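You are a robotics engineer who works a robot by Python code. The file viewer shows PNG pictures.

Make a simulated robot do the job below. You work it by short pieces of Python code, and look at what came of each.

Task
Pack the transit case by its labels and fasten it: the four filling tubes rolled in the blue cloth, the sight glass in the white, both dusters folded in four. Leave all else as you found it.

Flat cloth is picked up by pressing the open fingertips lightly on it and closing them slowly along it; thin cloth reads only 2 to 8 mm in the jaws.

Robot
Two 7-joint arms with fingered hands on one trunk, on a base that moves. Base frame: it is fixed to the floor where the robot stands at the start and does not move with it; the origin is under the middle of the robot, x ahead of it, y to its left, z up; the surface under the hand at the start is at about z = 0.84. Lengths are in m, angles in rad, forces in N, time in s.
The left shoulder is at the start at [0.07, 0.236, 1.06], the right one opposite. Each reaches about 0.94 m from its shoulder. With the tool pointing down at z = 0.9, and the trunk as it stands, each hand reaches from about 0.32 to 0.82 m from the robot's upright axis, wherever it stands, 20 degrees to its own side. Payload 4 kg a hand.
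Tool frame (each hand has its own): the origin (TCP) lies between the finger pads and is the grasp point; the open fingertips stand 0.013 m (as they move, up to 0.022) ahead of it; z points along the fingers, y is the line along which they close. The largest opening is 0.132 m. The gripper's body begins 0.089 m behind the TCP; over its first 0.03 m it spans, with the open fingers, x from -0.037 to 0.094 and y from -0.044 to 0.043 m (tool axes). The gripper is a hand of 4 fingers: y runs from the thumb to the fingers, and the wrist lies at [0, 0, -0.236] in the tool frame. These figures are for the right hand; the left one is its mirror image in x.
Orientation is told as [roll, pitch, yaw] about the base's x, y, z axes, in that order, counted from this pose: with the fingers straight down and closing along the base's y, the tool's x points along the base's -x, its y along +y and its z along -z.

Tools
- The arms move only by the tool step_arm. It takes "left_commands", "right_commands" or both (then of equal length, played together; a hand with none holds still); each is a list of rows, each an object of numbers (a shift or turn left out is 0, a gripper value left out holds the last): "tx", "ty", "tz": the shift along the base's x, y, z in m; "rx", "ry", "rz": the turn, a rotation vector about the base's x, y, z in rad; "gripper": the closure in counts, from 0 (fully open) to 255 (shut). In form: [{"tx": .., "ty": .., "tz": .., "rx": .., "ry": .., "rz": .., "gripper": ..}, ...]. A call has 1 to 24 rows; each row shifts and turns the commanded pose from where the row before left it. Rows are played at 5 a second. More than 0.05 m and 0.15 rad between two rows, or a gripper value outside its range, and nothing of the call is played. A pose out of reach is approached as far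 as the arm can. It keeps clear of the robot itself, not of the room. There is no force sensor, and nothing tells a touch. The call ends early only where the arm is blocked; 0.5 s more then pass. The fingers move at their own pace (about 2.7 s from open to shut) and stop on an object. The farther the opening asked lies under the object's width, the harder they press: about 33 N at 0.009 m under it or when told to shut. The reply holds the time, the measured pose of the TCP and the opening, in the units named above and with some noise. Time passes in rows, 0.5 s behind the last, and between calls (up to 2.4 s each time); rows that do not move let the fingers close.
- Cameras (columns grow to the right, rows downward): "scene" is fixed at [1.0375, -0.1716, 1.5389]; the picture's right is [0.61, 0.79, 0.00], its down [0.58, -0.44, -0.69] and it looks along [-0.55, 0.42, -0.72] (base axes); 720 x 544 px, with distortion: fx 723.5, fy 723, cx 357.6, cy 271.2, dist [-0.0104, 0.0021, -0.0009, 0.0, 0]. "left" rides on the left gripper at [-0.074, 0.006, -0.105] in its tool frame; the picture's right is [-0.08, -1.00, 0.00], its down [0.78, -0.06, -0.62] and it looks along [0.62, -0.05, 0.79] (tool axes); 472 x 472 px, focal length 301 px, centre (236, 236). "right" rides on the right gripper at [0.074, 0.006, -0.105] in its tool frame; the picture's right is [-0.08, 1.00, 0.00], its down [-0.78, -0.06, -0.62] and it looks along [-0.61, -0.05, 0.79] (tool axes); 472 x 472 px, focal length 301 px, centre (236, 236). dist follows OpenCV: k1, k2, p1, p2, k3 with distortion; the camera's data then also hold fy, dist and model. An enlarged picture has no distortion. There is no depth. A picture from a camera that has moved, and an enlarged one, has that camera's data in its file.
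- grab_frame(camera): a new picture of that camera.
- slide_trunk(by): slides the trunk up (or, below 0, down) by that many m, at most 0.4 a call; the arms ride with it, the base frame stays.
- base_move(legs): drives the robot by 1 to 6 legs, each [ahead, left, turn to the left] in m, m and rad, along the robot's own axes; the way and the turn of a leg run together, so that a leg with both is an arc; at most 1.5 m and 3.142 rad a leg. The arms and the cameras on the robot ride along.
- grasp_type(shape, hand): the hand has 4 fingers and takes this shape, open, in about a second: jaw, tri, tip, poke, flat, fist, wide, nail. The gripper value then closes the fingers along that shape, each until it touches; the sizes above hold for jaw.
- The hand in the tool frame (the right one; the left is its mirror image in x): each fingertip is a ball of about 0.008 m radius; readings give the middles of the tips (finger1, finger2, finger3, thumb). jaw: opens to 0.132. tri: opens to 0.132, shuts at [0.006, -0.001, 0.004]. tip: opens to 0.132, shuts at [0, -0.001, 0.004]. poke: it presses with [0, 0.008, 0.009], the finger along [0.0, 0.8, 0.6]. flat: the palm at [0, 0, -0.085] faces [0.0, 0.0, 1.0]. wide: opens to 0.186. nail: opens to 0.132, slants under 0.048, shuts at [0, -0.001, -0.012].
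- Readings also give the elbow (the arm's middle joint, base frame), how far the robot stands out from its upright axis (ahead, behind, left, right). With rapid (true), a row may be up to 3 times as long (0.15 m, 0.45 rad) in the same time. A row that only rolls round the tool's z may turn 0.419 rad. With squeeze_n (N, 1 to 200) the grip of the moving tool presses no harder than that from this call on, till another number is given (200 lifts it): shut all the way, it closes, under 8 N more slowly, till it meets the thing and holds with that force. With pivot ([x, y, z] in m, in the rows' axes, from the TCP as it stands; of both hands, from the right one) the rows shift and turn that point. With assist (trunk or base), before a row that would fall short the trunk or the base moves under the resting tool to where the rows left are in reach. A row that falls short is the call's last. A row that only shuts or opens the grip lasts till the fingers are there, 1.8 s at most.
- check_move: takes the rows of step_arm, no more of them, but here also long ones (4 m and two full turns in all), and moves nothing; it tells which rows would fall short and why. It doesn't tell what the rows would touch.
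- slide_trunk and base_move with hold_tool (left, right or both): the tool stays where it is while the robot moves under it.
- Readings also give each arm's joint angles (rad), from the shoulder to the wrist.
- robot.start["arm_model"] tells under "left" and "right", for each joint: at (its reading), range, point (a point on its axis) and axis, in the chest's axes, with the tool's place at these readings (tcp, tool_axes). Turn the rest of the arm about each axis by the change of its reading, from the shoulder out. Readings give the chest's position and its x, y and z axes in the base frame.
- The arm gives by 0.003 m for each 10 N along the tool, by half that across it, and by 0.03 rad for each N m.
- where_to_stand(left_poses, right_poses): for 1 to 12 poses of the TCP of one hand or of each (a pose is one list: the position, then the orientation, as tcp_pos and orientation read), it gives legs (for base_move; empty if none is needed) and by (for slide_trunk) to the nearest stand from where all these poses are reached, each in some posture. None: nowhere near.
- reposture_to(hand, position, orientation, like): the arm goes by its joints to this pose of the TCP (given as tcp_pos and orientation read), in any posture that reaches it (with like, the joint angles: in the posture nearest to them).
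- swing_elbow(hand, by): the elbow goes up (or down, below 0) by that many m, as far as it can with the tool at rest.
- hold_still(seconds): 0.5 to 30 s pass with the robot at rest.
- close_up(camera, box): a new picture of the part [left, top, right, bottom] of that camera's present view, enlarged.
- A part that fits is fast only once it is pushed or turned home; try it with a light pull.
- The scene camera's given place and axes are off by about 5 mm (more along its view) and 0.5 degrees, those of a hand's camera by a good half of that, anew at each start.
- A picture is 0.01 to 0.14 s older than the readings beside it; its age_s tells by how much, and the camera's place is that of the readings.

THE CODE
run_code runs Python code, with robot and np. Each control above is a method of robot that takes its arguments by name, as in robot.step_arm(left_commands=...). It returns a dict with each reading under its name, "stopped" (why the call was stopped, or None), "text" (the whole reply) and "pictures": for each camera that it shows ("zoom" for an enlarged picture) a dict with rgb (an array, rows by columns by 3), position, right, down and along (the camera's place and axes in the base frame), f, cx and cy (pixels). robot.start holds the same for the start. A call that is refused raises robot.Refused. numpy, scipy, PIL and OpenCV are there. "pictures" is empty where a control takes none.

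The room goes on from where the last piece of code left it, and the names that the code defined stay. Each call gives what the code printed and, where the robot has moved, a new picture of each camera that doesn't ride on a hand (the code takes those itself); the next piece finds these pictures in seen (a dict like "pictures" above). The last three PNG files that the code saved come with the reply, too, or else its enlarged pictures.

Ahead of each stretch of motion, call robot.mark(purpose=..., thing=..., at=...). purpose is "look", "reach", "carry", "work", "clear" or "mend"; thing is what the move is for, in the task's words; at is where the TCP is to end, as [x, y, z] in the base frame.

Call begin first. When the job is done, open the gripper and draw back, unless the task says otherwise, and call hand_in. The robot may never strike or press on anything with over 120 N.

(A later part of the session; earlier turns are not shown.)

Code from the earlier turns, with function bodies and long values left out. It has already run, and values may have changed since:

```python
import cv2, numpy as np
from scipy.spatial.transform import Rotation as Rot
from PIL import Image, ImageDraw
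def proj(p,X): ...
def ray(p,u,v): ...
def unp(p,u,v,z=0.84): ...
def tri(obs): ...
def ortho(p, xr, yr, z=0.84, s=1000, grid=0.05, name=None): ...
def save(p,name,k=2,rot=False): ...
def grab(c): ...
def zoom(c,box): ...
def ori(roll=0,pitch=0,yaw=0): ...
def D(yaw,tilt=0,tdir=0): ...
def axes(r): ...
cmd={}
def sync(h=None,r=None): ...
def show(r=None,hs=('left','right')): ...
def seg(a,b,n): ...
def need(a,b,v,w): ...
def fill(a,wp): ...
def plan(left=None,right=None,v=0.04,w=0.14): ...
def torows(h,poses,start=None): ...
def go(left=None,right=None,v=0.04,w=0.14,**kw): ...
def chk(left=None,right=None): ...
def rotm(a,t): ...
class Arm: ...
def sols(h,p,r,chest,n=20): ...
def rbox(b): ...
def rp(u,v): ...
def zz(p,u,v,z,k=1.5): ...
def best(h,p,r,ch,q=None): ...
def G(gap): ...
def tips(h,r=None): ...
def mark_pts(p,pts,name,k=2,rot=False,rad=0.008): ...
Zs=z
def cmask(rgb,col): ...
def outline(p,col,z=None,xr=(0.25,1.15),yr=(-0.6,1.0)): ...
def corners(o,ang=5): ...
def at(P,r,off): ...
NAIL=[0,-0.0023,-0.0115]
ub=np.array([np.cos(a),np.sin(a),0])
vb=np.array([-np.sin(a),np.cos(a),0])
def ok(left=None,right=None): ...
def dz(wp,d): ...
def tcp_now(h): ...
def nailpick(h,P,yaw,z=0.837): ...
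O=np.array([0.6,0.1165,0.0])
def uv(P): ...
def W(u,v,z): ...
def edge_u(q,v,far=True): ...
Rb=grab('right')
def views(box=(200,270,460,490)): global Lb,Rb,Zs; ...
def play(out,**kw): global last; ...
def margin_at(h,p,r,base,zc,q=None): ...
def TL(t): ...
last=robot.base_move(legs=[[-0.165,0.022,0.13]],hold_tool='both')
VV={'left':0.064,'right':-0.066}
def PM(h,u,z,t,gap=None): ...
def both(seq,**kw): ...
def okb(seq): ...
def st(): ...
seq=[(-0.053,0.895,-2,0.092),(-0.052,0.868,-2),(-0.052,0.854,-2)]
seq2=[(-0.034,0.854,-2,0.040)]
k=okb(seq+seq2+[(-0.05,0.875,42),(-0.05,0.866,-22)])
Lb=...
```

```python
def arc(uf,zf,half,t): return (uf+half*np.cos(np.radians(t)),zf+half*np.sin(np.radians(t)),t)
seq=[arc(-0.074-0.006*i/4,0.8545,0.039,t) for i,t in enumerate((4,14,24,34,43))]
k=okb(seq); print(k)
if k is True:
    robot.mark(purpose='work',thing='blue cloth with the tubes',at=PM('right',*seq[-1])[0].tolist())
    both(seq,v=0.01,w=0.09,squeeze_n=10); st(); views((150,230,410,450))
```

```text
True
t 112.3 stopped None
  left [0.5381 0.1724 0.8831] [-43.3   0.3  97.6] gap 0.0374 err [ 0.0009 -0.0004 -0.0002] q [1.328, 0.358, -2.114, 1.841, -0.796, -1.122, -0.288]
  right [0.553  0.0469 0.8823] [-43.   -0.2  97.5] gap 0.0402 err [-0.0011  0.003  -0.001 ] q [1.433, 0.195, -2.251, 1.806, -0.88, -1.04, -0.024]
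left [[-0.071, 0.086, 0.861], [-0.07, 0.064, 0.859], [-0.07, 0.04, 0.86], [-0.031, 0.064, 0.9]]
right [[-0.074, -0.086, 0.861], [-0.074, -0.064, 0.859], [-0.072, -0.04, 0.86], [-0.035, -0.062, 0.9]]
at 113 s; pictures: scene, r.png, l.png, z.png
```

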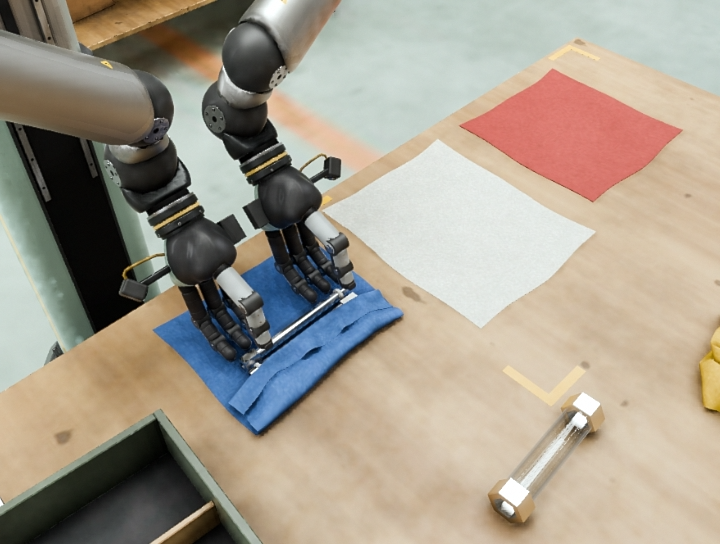

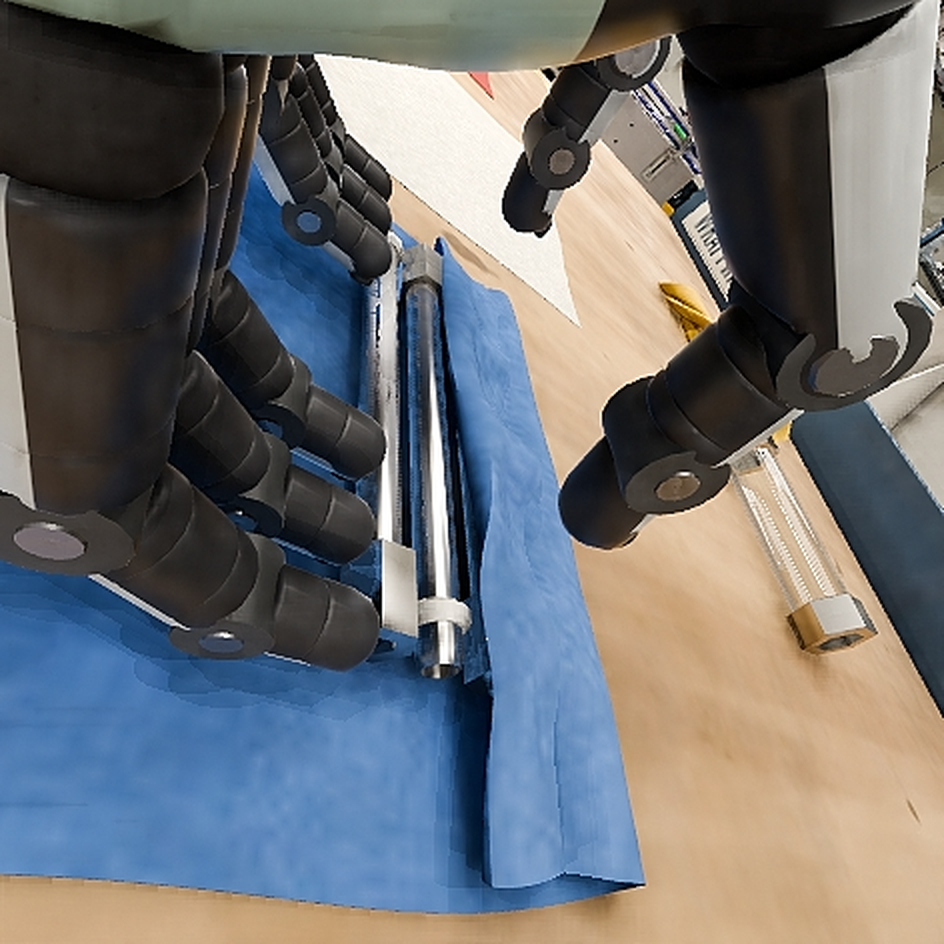

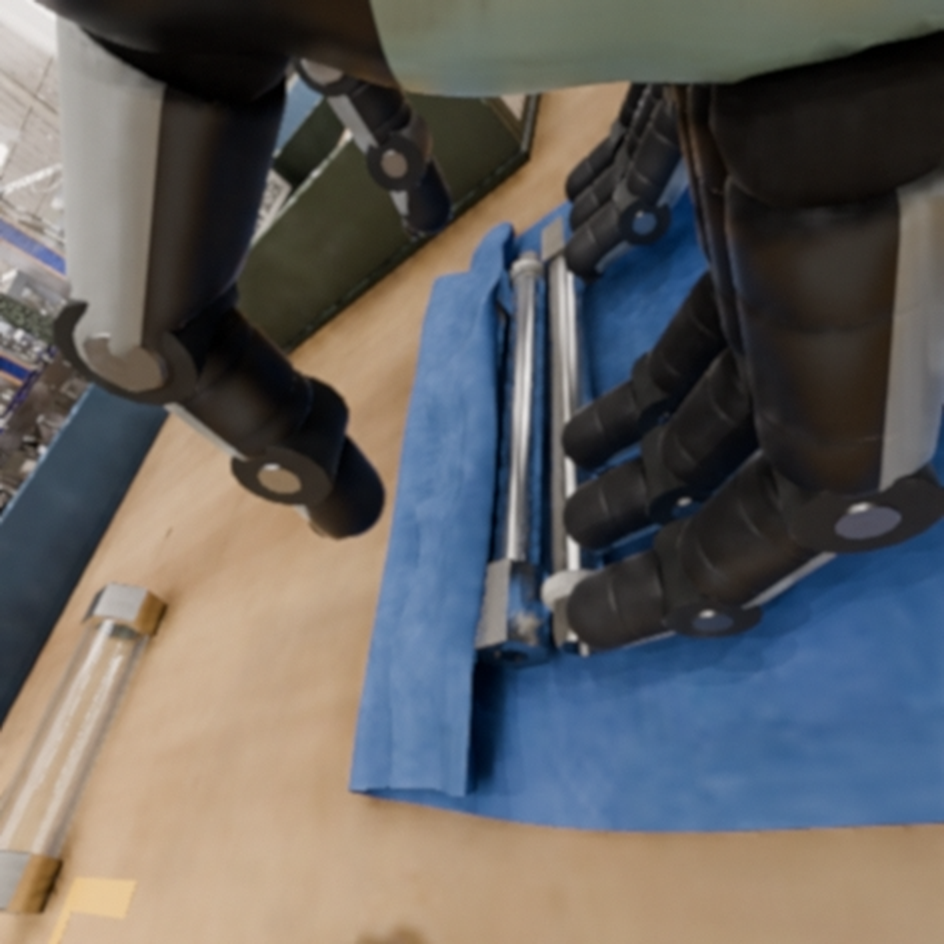

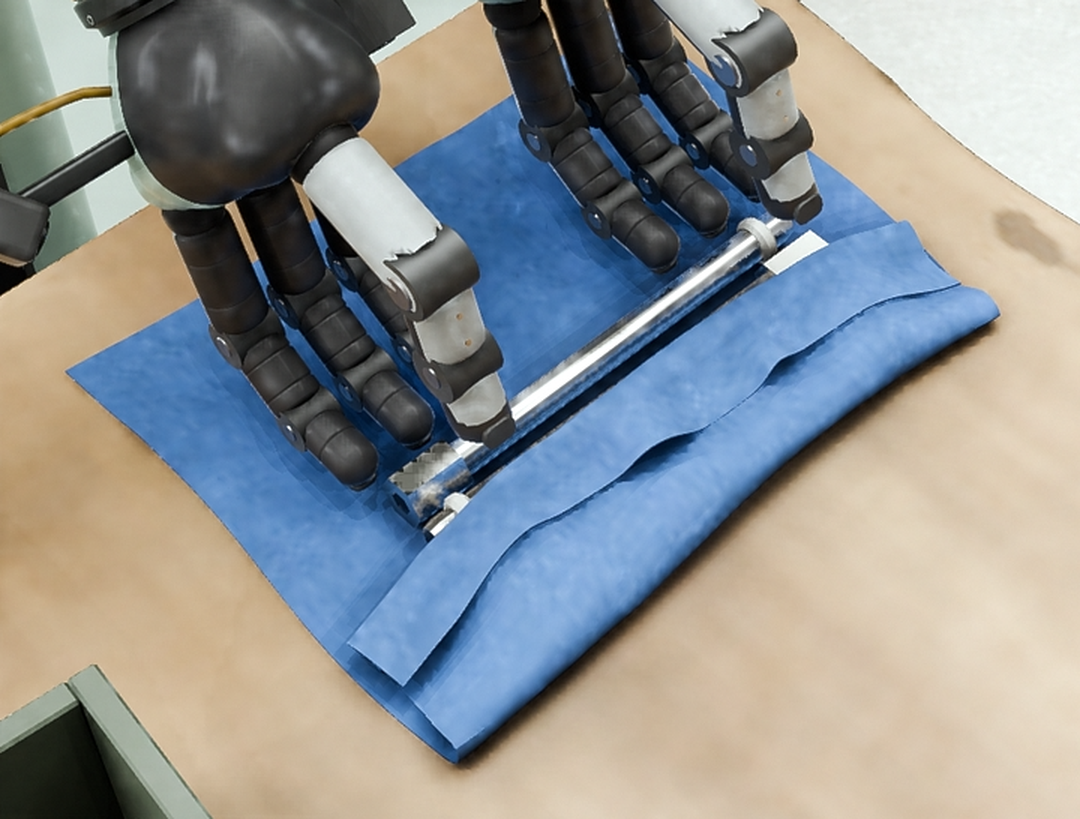

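```python
print('near tube',uv(unp(Rb,*rp(388,640),0.849)),uv(unp(Rb,*rp(385,330),0.849)),'2nd',uv(unp(Rb,*rp(440,672),0.849)),uv(unp(Rb,*rp(425,300),0.849)))
print('left cam',uv(unp(Lb,*rp(572,650),0.849)),uv(unp(Lb,*rp(512,655),0.849)))
def orthoUV(p,ur,vr,z,s=3000,name=None,grid=0.02):
    H=int((ur[1]-ur[0])*s);Wd=int((vr[1]-vr[0])*s)
    us=ur[1]-(np.arange(H)+.5)/s; vs=vr[1]-(np.arange(Wd)+.5)/s
    X=O+us[:,None,None]*ub+vs[None,:,None]*vb+np.array([0,0,z])
    m=proj(p,X).astype(np.float32); im=cv2.remap(p['rgb'],m[...,0]-0.5,m[...,1]-0.5,cv2.INTER_CUBIC)
    ov=im.copy(); U=np.arange(np.ceil(ur[0]/grid),np.floor(ur[1]/grid)+1)*grid; V=np.arange(np.ceil(vr[0]/grid),np.floor(vr[1]/grid)+1)*grid
    for x in U: r=int((ur[1]-x)*s); cv2.line(ov,(0,r),(Wd,r),(0,255,0),1)
    for y in V: c=int((vr[1]-y)*s); cv2.line(ov,(c,0),(c,H),(0,255,0),1)
    im=cv2.addWeighted(ov,0.3,im,0.7,0)
    for x in U: cv2.putText(im,'%.2f'%x,(2,int((ur[1]-x)*s)-2),0,0.42,(255,0,255),1)
    for y in V: cv2.putText(im,'%.2f'%y,(int((vr[1]-y)*s)+2,12),0,0.42,(255,0,255),1)
    if name: Image.fromarray(im).save(name)
    return im
orthoUV(Zs,(-0.22,0.06),(-0.16,0.16),0.853,name='a.png');
def PN(h,u,z,v=0.045,out=12,g=None):
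    s=1 if h=='left' else -1
    r=D(97.5,out,97.5-s*180 if s>0 else 97.5)    # fingers lean inward, wrists apart
    return (at(W(u,s*v,z),r,NAIL),r,g)
for v_,o_ in ((0.045,12),(0.045,15),(0.05,10),(0.04,15)):
    seq=[(-0.03,0.91),(-0.03,0.867),(-0.17,0.867),(-0.20,0.867)]
    print(v_,o_,ok([PN('left',*s,v_,o_) for s in seq],[PN('right',*s,v_,o_) for s in seq]))
print(axes(PN('left',0,0)[1])[:,2],axes(PN('right',0,0)[1])[:,2])
```

```text
near tube [-0.0527 -0.0816] [-0.0547  0.0275] 2nd [-0.0374 -0.0861] [-0.0358  0.0609]
left cam [-0.0565  0.0861] [-0.0389  0.0836]
0.045 12 True
0.045 15 True
0.05 10 True
0.04 15 True
[ 0.0271 -0.2061 -0.9781] [-0.0271  0.2061 -0.9781]
at 113 s; pictures: scene, a.png
```

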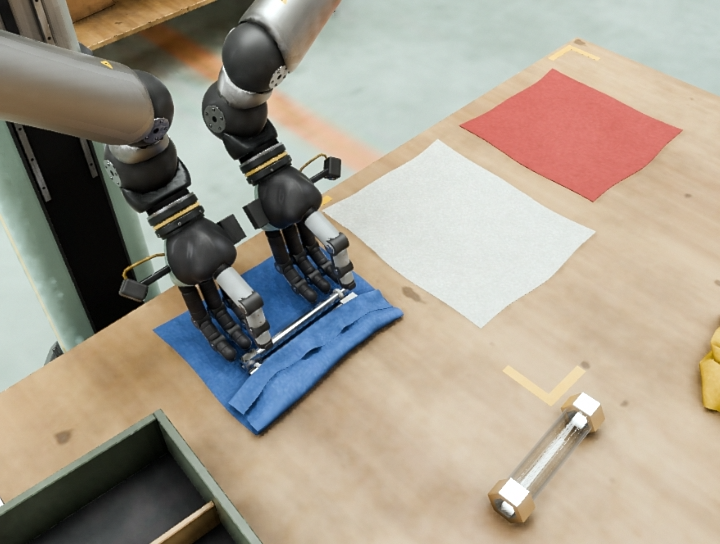

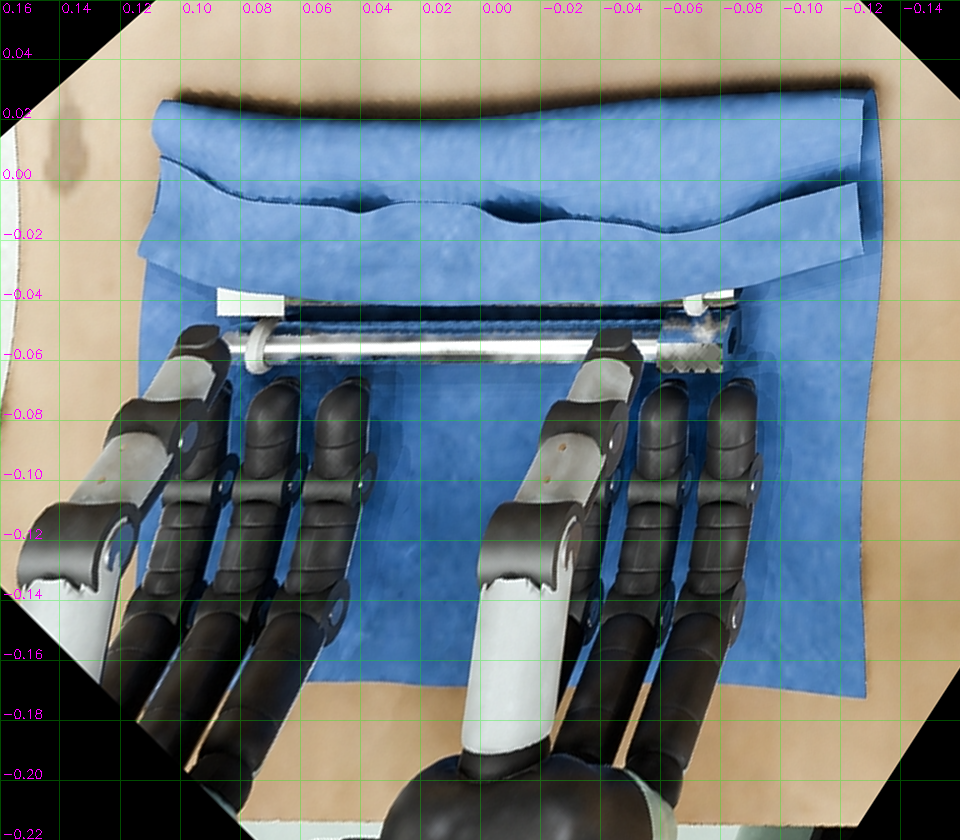

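```python
robot.mark(purpose='mend',thing='blue cloth with the tubes',at=PN('right',-0.02,0.868)[0].tolist())
def runner(seq,**kw): return go([PN('left',*s) for s in seq],[PN('right',*s) for s in seq],**kw)
go([(cmd['left'][0]+[0,0,0.012]-0.004*ub,),PN('left',-0.035,0.93,0.06,6)],[(cmd['right'][0]+[0,0,0.012]-0.004*ub,),PN('right',-0.035,0.93,0.06,6)],v=[0.012,0.02])
last=robot.grasp_type(shape='nail',hand='right'); last=robot.grasp_type(shape='nail',hand='left'); cmd['left'][2]=0; cmd['right'][2]=0
runner([(-0.022,0.90,0.045,12,255),(-0.02,0.878,0.045,12,255)],v=[0.0028,0.008],squeeze_n=5); st()
print(last['right_fingertips'])
views((150,230,410,450))
```

```text
t 120.2 stopped None
  left [0.5732 0.1559 0.8691] [ 0.2 12.  97.5] gap 0.0016 err [0.0009 0.0001 0.0023] q [1.321, 0.321, -1.801, 1.257, -1.033, -0.009, -0.646]
  right [0.583  0.0758 0.8665] [ -0.2 -11.9  97.6] gap 0.0017 err [-0.0005  0.0045 -0.0003] q [1.442, 0.237, -2.044, 1.274, -0.867, 0.113, -0.487]
left [[-0.124, 0.068, 0.877], [-0.026, 0.045, 0.88], [-0.122, 0.022, 0.885], [-0.006, 0.045, 0.881]]
right [[-0.123, -0.063, 0.871], [-0.026, -0.04, 0.877], [-0.12, -0.017, 0.878], [-0.007, -0.041, 0.879]]
[[0.0232, 0.1005, -0.0099], [-0.0004, 0.0041, -0.0105], [-0.0231, 0.098, -0.0075], [-0.0002, -0.0152, -0.0129]]
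at 120 s; pictures: scene, r.png, l.png, z.png
```

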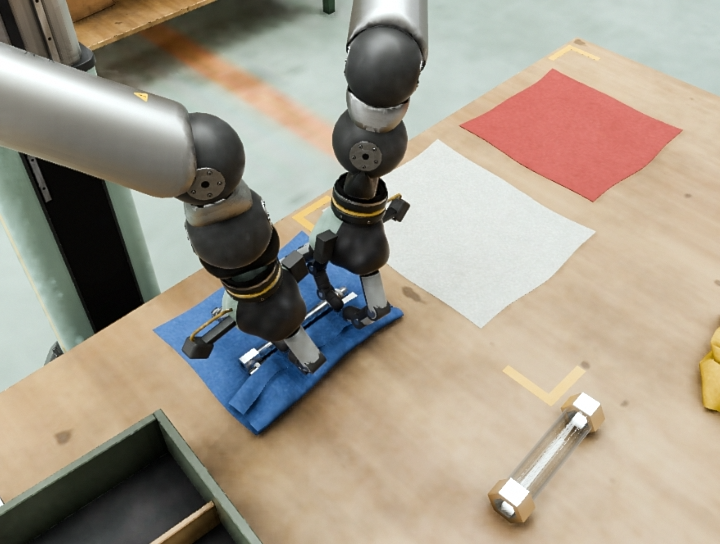

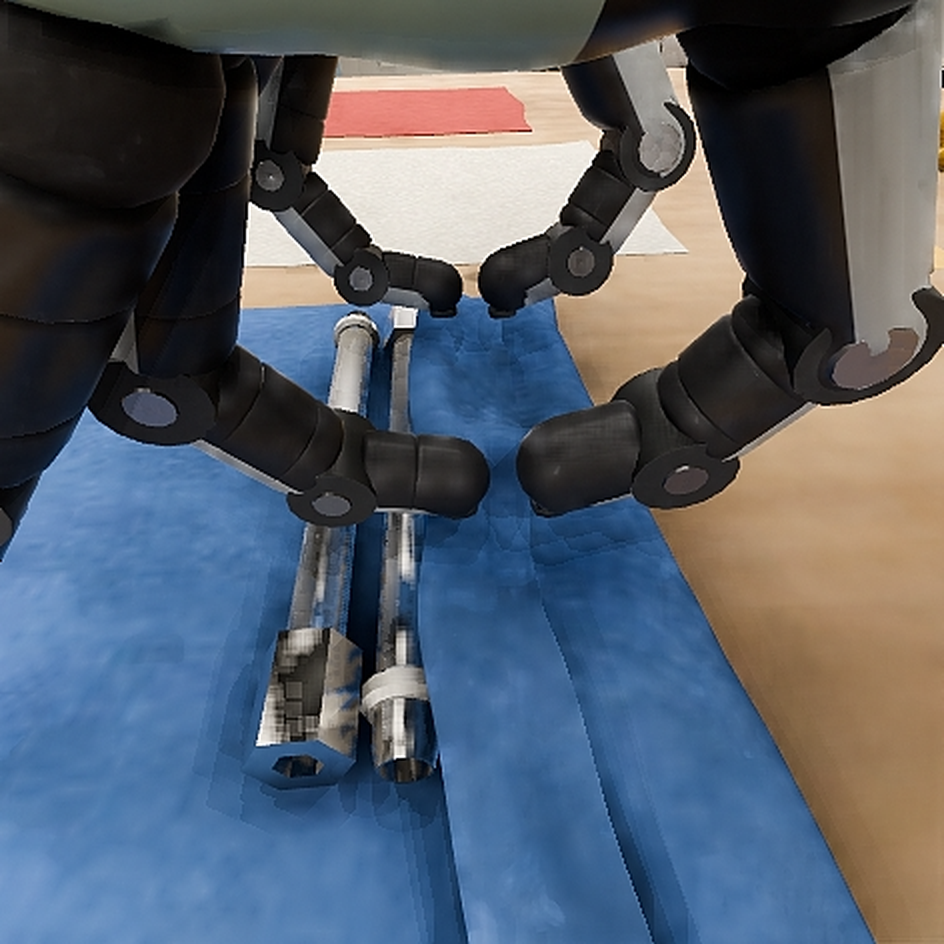

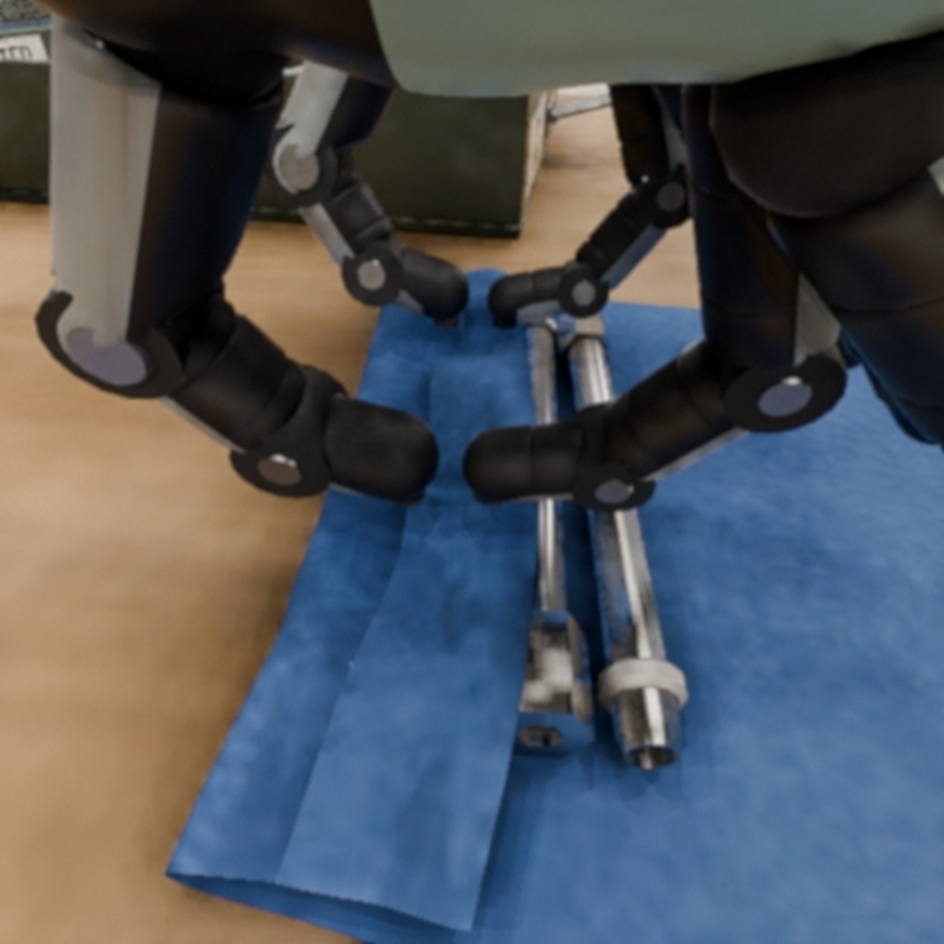

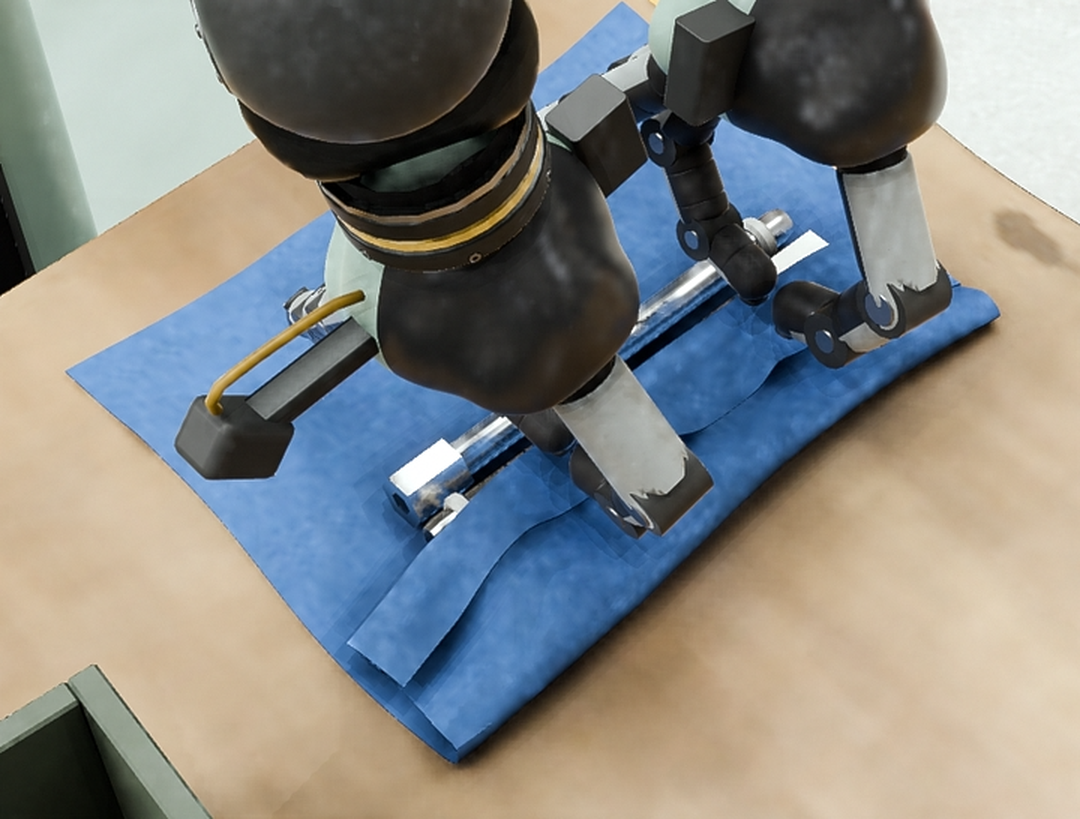

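```python
go([PN('left',-0.02,0.8655)],[PN('right',-0.02,0.8655,0.048)],v=0.004); st(); views((150,230,410,450))
```

```text
t 121.7 stopped None
  left [0.5737 0.1568 0.8549] [ 0.1 12.  97.5] gap 0.0 err [0.0014 0.001  0.0006] q [1.299, 0.309, -1.812, 1.22, -1.011, -0.009, -0.668]
  right [0.5835 0.0713 0.853 ] [ -0.2 -11.9  97.6] gap 0.0 err [-0.0003  0.0029 -0.0013] q [1.421, 0.236, -2.053, 1.253, -0.85, 0.11, -0.504]
left [[-0.112, 0.067, 0.853], [-0.024, 0.046, 0.866], [-0.107, 0.021, 0.86], [-0.012, 0.047, 0.867]]
right [[-0.113, -0.066, 0.851], [-0.026, -0.044, 0.863], [-0.111, -0.02, 0.859], [-0.014, -0.045, 0.865]]
at 122 s; pictures: scene, r.png, l.png, z.png
```

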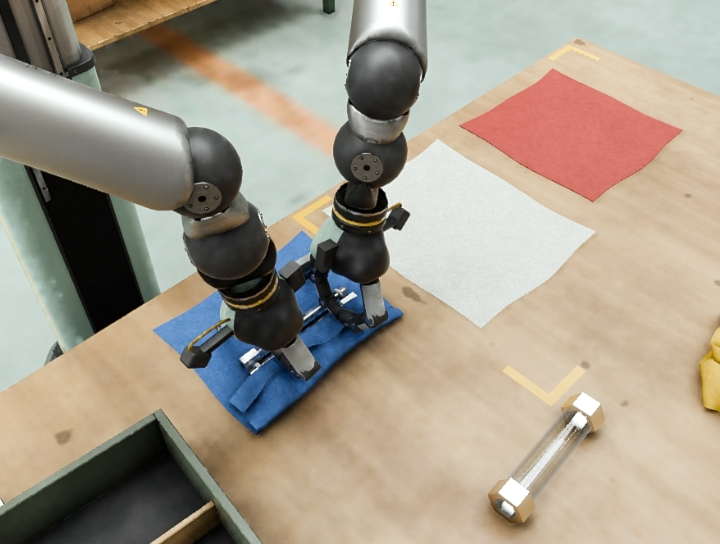

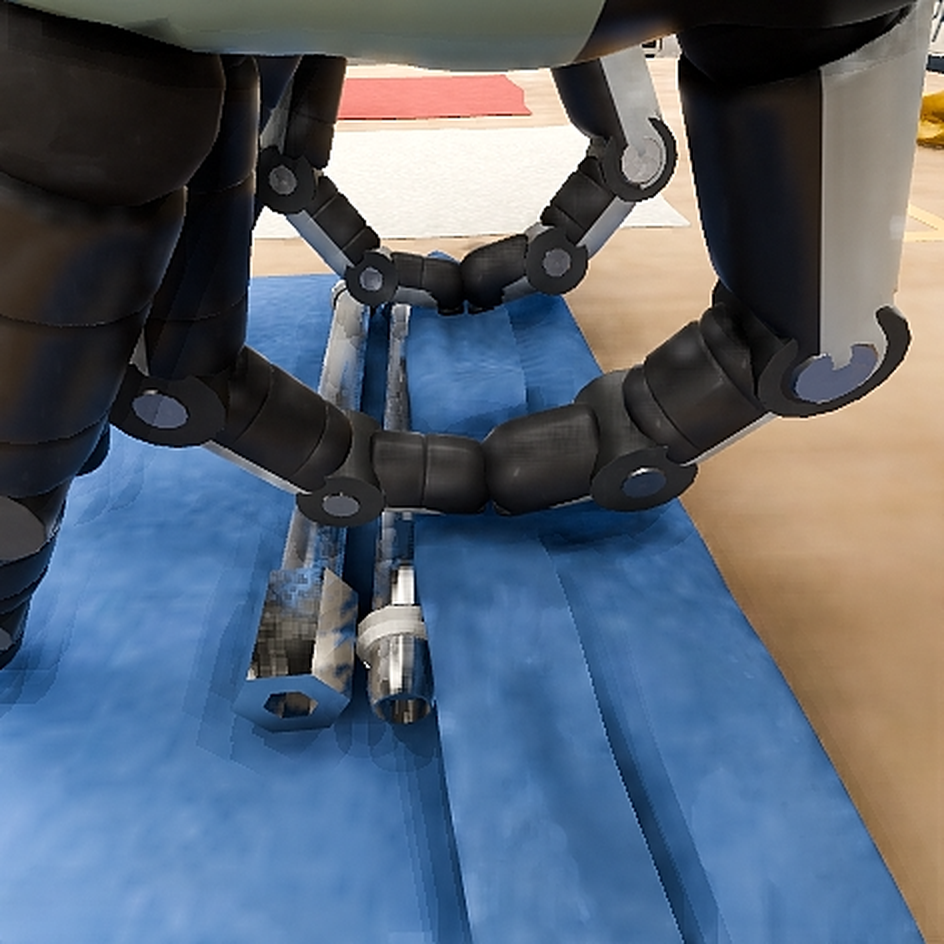

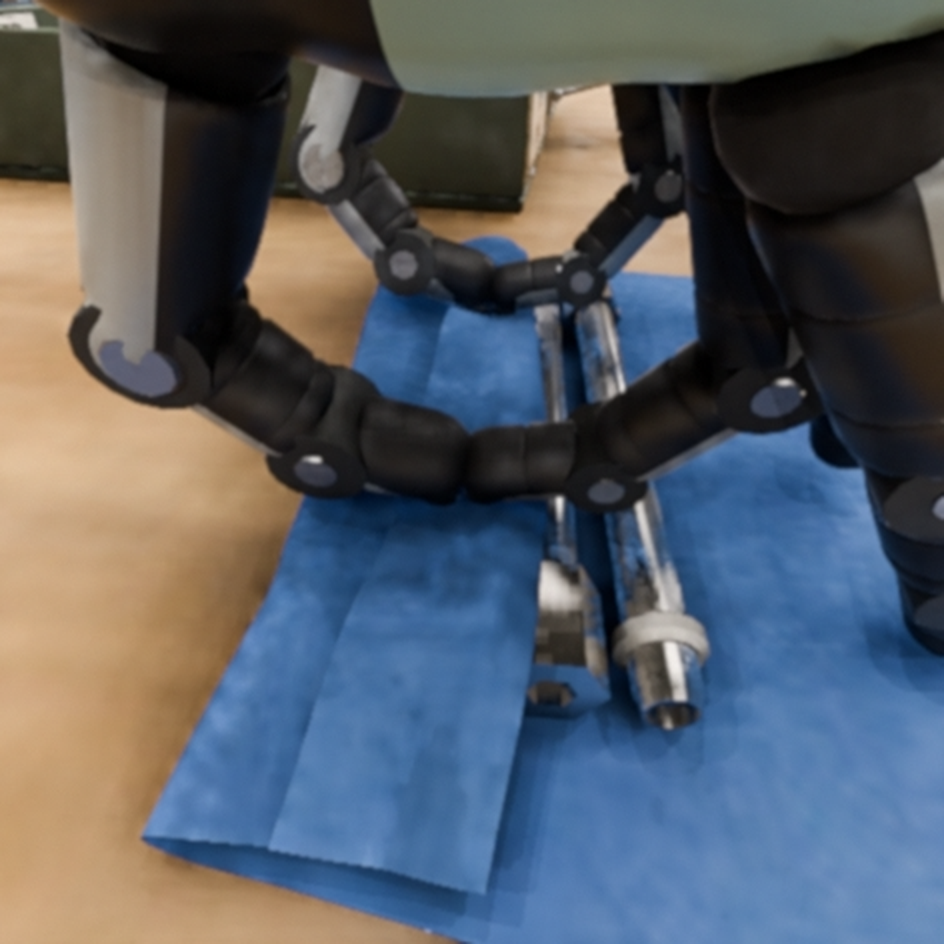

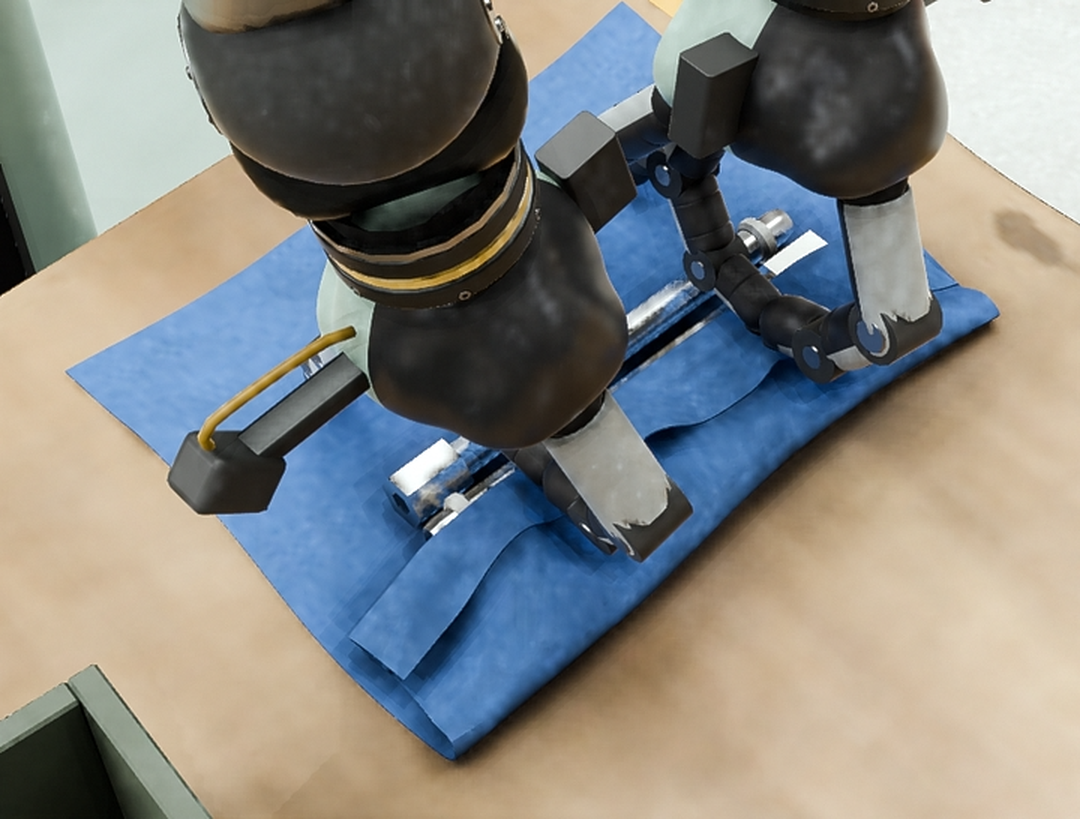

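```python
def PN(h,u,z,v=0.045,out=11,g=None,back=2.5):
    s=1 if h=='left' else -1
    r=Rot.from_rotvec(vb*np.radians(back))*D(97.5,out,97.5-s*180 if s>0 else 97.5)
    if h=='right': v=v+0.003; z=z+0.0012
    else: z=z-0.0005
    return (at(W(u,s*v,z),r,NAIL),r,g)
print(axes(PN('left',0,0)[1])[:,1])
robot.mark(purpose='work',thing='blue cloth with the tubes',at=PN('right',-0.09,0.8625)[0].tolist())
runner([(-0.021,0.8625),(-0.075,0.8625)],v=[0.003,0.007]); st(); views((130,210,390,430))
```

```text
[-0.9905 -0.1304  0.0436]
t 124.3 stopped None
  left [0.519  0.1478 0.8526] [ 2.5 11.1 98. ] gap 0.0 err [ 0.0017 -0.001   0.0018] q [1.288, 0.368, -1.824, 1.417, -1.031, -0.075, -0.548]
  right [0.5271 0.063  0.8541] [  2.1 -11.1  97. ] gap 0.0 err [-0.0018  0.0021  0.0016] q [1.424, 0.288, -2.056, 1.442, -0.869, 0.03, -0.403]
left [[-0.158, 0.064, 0.85], [-0.079, 0.044, 0.864], [-0.159, 0.019, 0.86], [-0.067, 0.045, 0.865]]
right [[-0.17, -0.067, 0.856], [-0.081, -0.046, 0.865], [-0.161, -0.02, 0.86], [-0.07, -0.045, 0.866]]
at 124 s; pictures: scene, r.png, l.png, z.png
```

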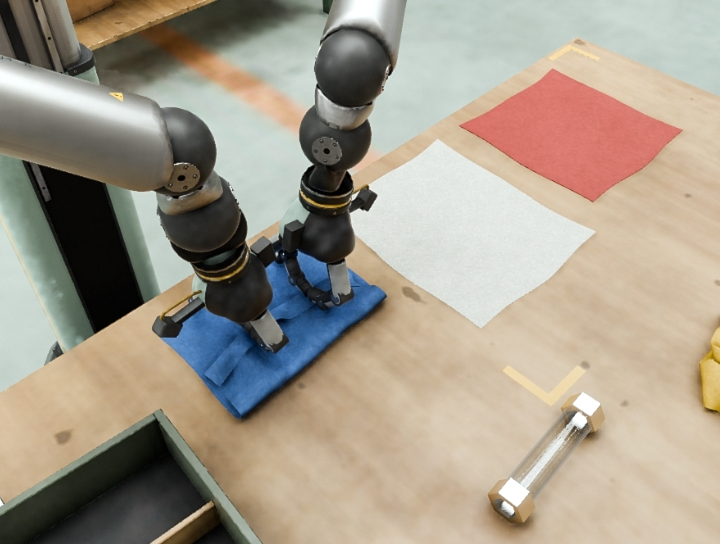

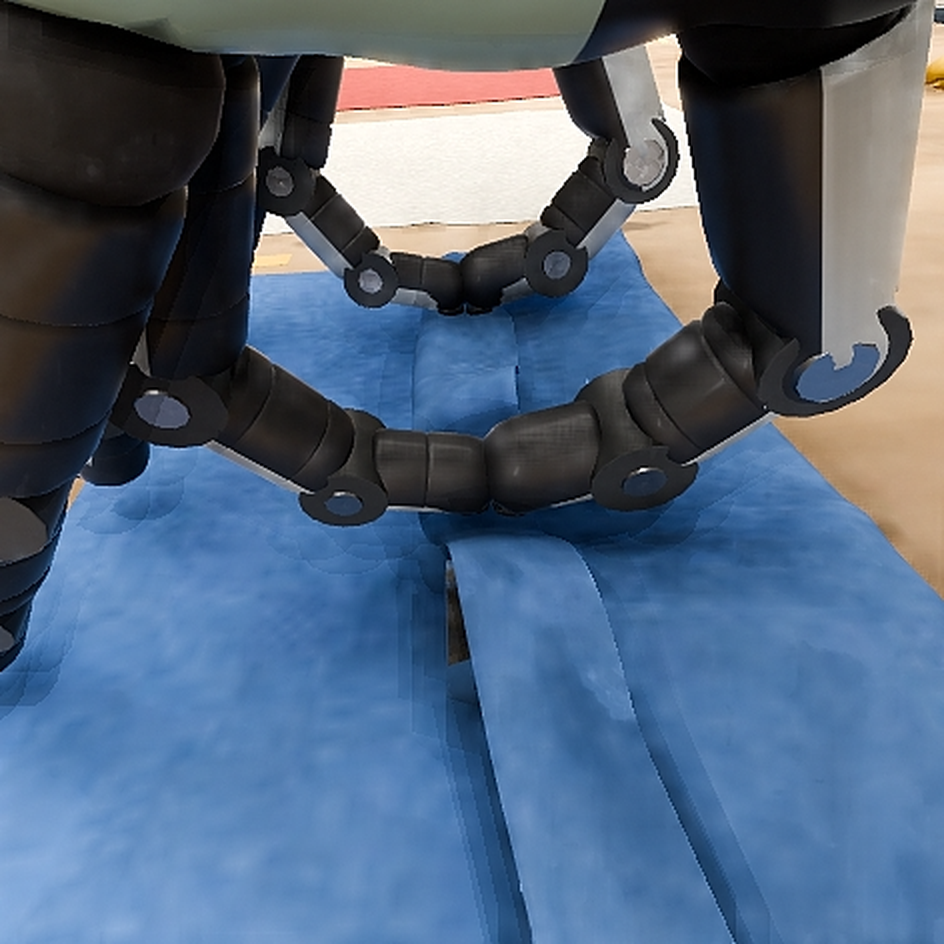

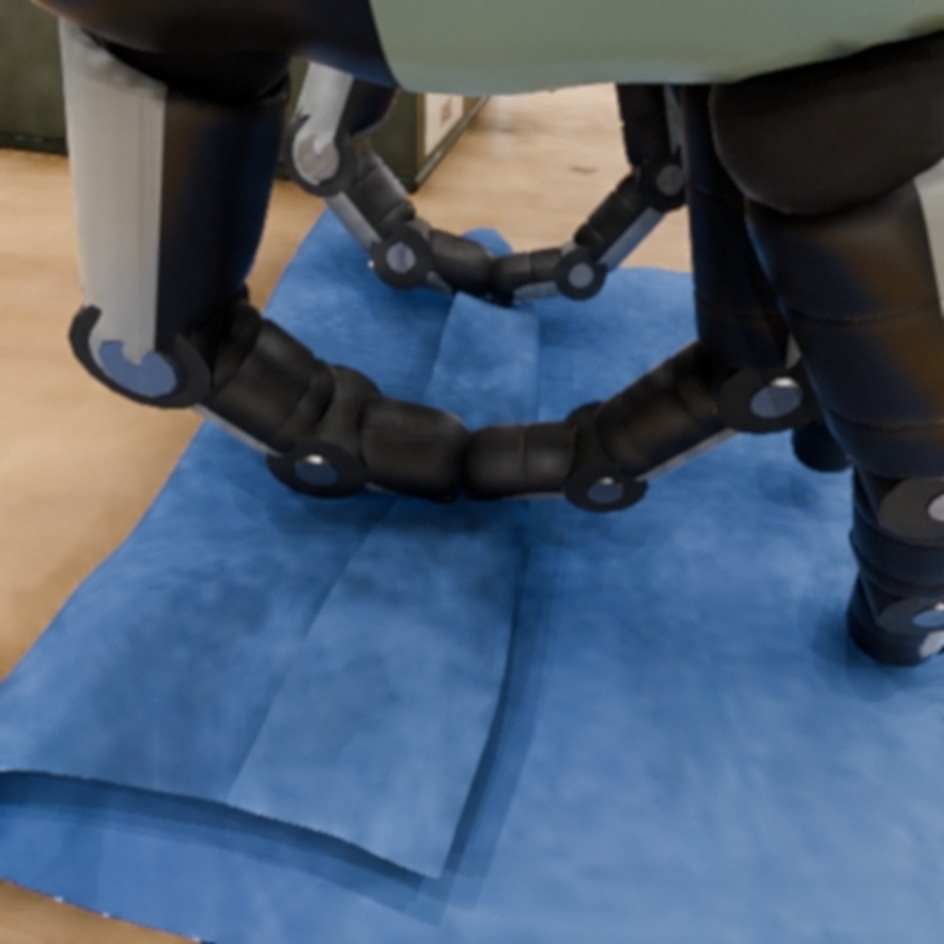

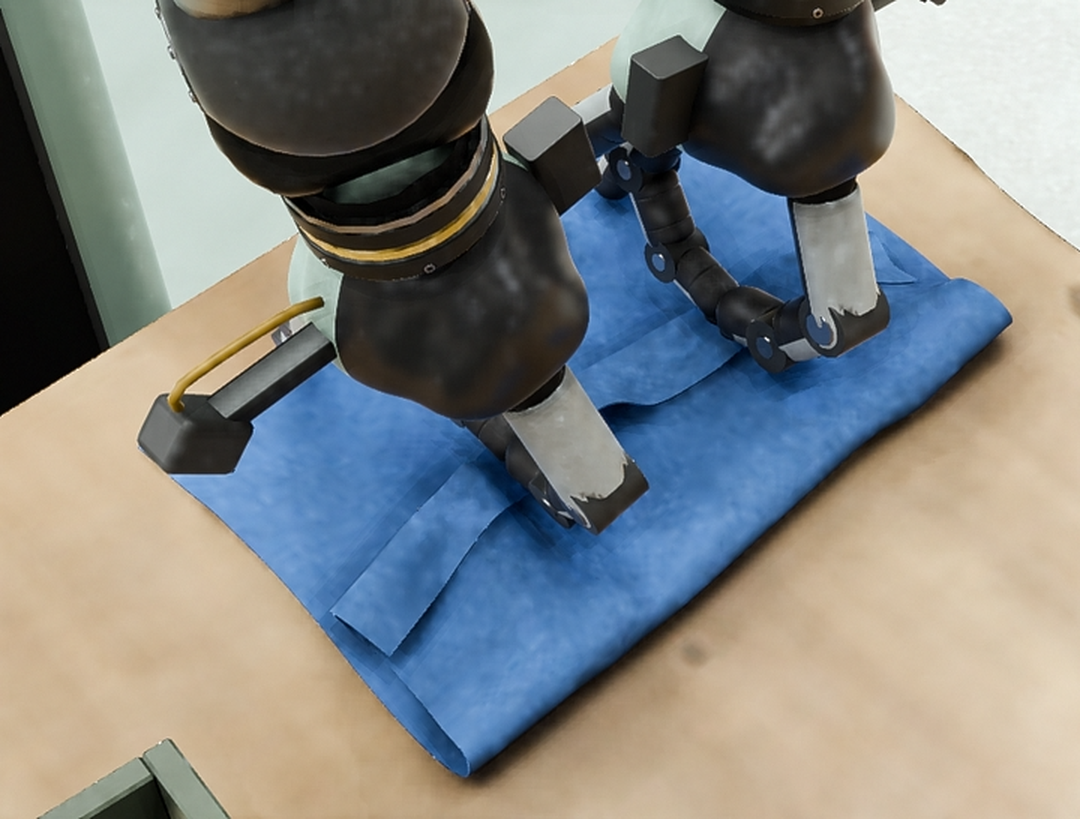

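```python
runner([(-0.115,0.8625)],v=0.007); st(); views((110,190,370,410))
```

```text
t 126.0 stopped None
  left [0.4779 0.1444 0.8518] [ 2.5 11.  98. ] gap 0.0 err [0.0003 0.0008 0.001 ] q [1.265, 0.426, -1.82, 1.576, -1.033, -0.161, -0.471]
  right [0.4885 0.0587 0.8529] [  2.1 -10.8  97.1] gap 0.0 err [-0.0007  0.003   0.0004] q [1.412, 0.335, -2.047, 1.59, -0.873, -0.065, -0.339]
left [[-0.199, 0.066, 0.849], [-0.12, 0.046, 0.863], [-0.2, 0.021, 0.859], [-0.108, 0.047, 0.864]]
right [[-0.209, -0.066, 0.855], [-0.12, -0.045, 0.864], [-0.2, -0.02, 0.859], [-0.107, -0.045, 0.866]]
at 126 s; pictures: scene, r.png, l.png, z.png
```

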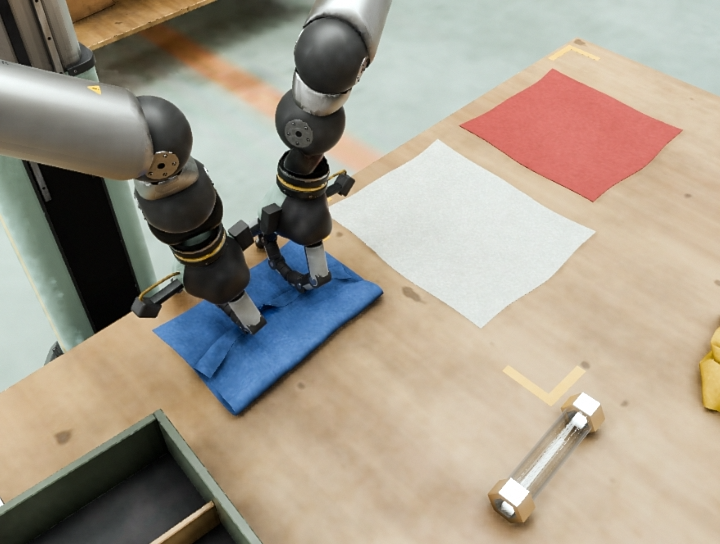

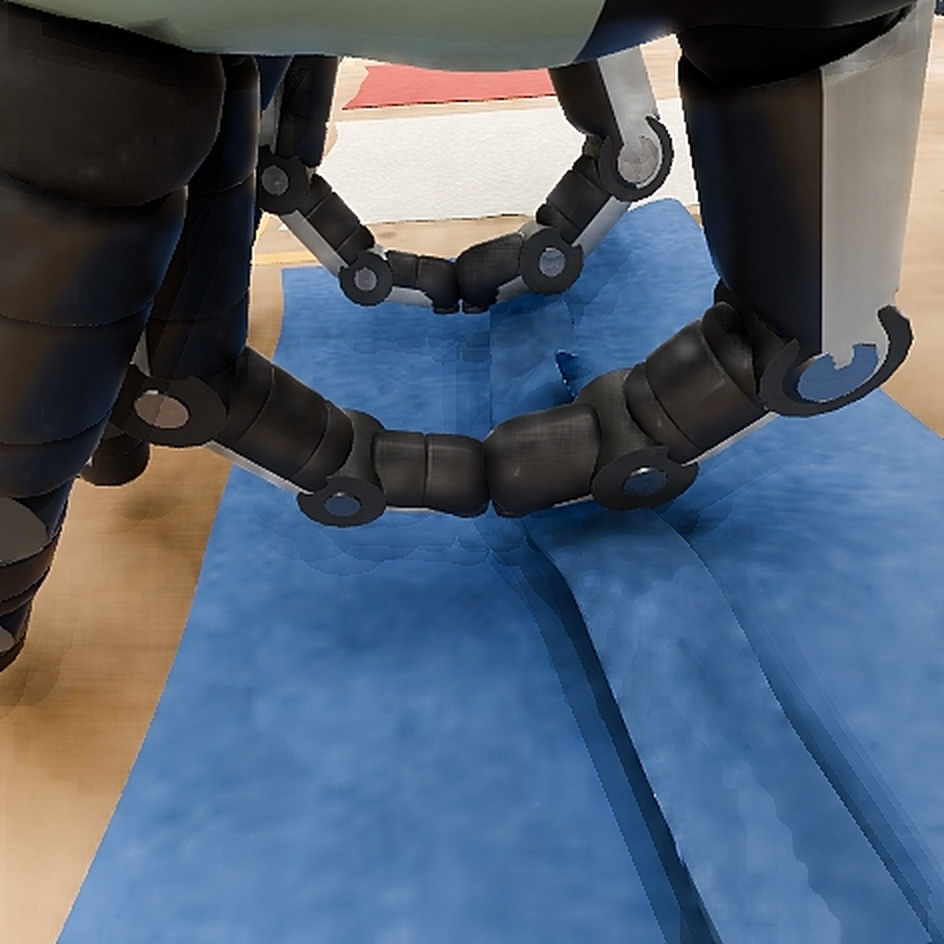

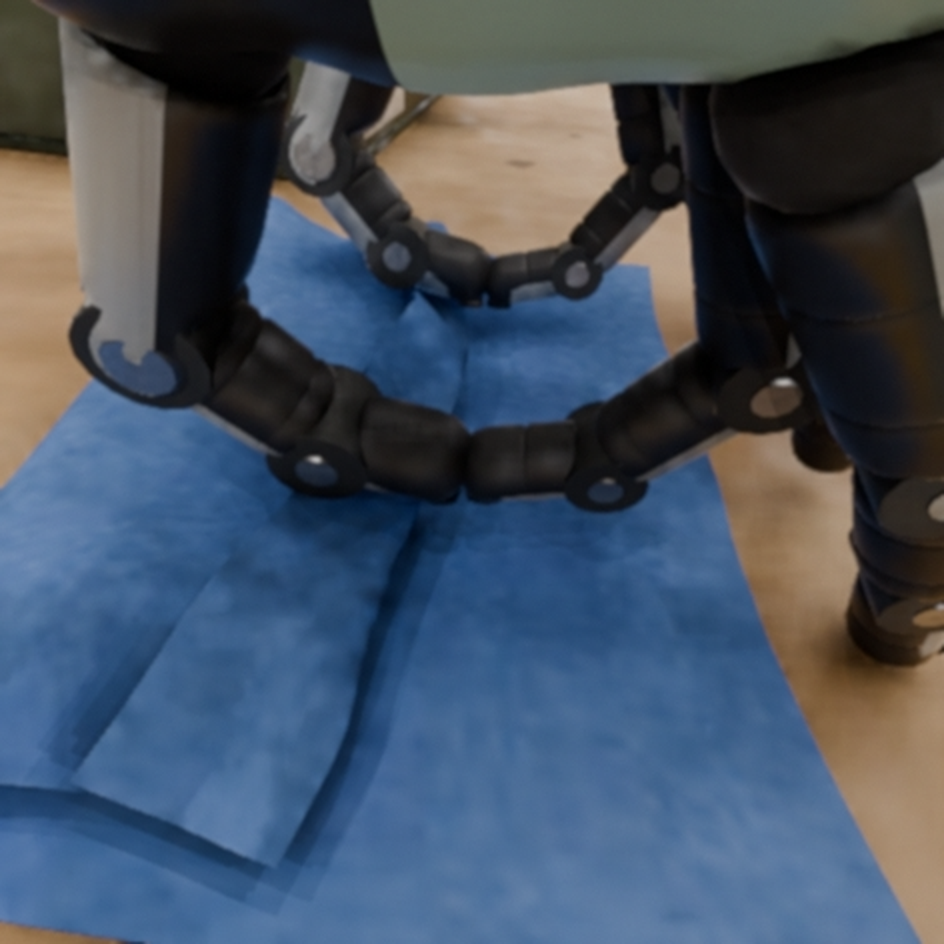

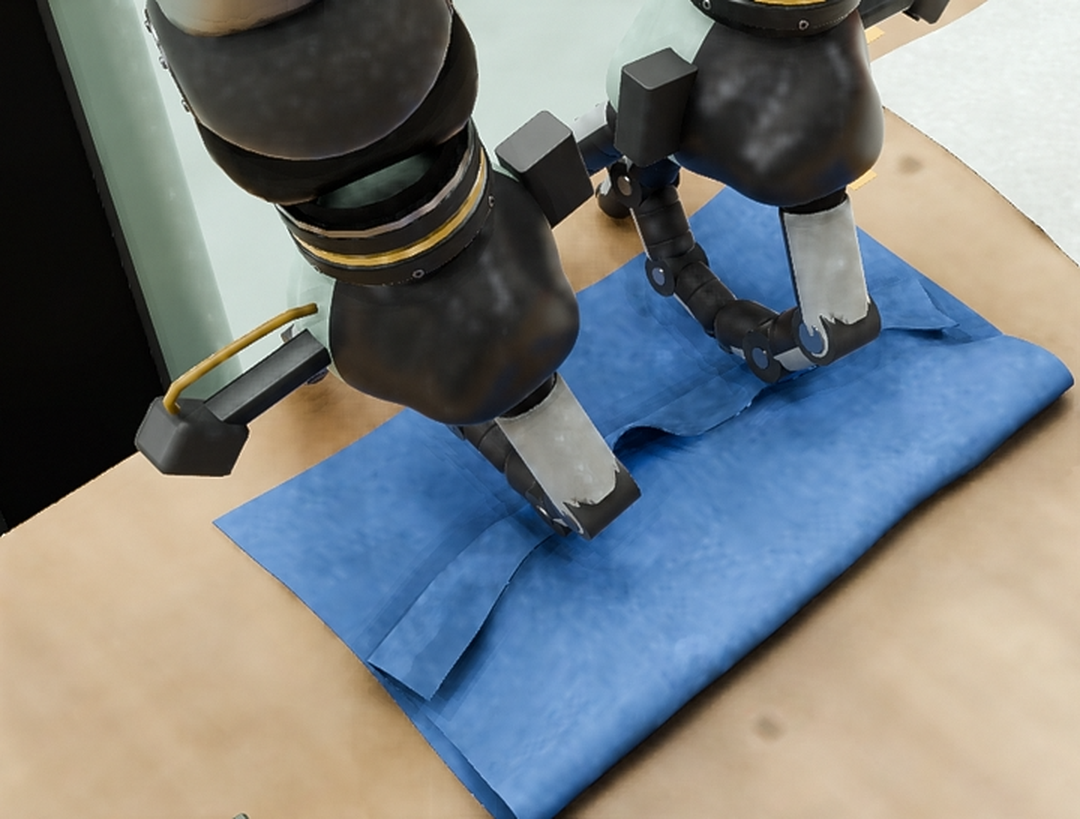

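```python
def RN(u,z,back=2.5): return (u,z,0.045,11,None,back)
robot.mark(purpose='work',thing='blue cloth with the tubes',at=PN('right',-0.125,0.861)[0].tolist())
runner([RN(-0.117,0.876),RN(-0.062,0.876),RN(-0.060,0.8615,4),RN(-0.085,0.861,4),RN(-0.118,0.8605,6)],v=[0.014,0.025,0.007,0.007,0.007]); st(); views((110,190,370,410))
```

```text
t 129.6 stopped None
  left [0.4763 0.1416 0.8521] [ 5.4 10.9 98.4] gap 0.0 err [ 0.0023 -0.0015  0.0031] q [1.255, 0.407, -1.799, 1.52, -1.07, -0.101, -0.49]
  right [0.4861 0.058  0.8521] [  5.8 -10.9  96.4] gap 0.0 err [0.0005 0.0028 0.0014] q [1.407, 0.319, -2.042, 1.538, -0.897, 0.017, -0.353]
left [[-0.202, 0.063, 0.854], [-0.121, 0.043, 0.864], [-0.202, 0.018, 0.863], [-0.109, 0.044, 0.864]]
right [[-0.21, -0.066, 0.859], [-0.122, -0.046, 0.863], [-0.204, -0.021, 0.863], [-0.109, -0.045, 0.864]]
at 130 s; pictures: scene, r.png, l.png, z.png
```

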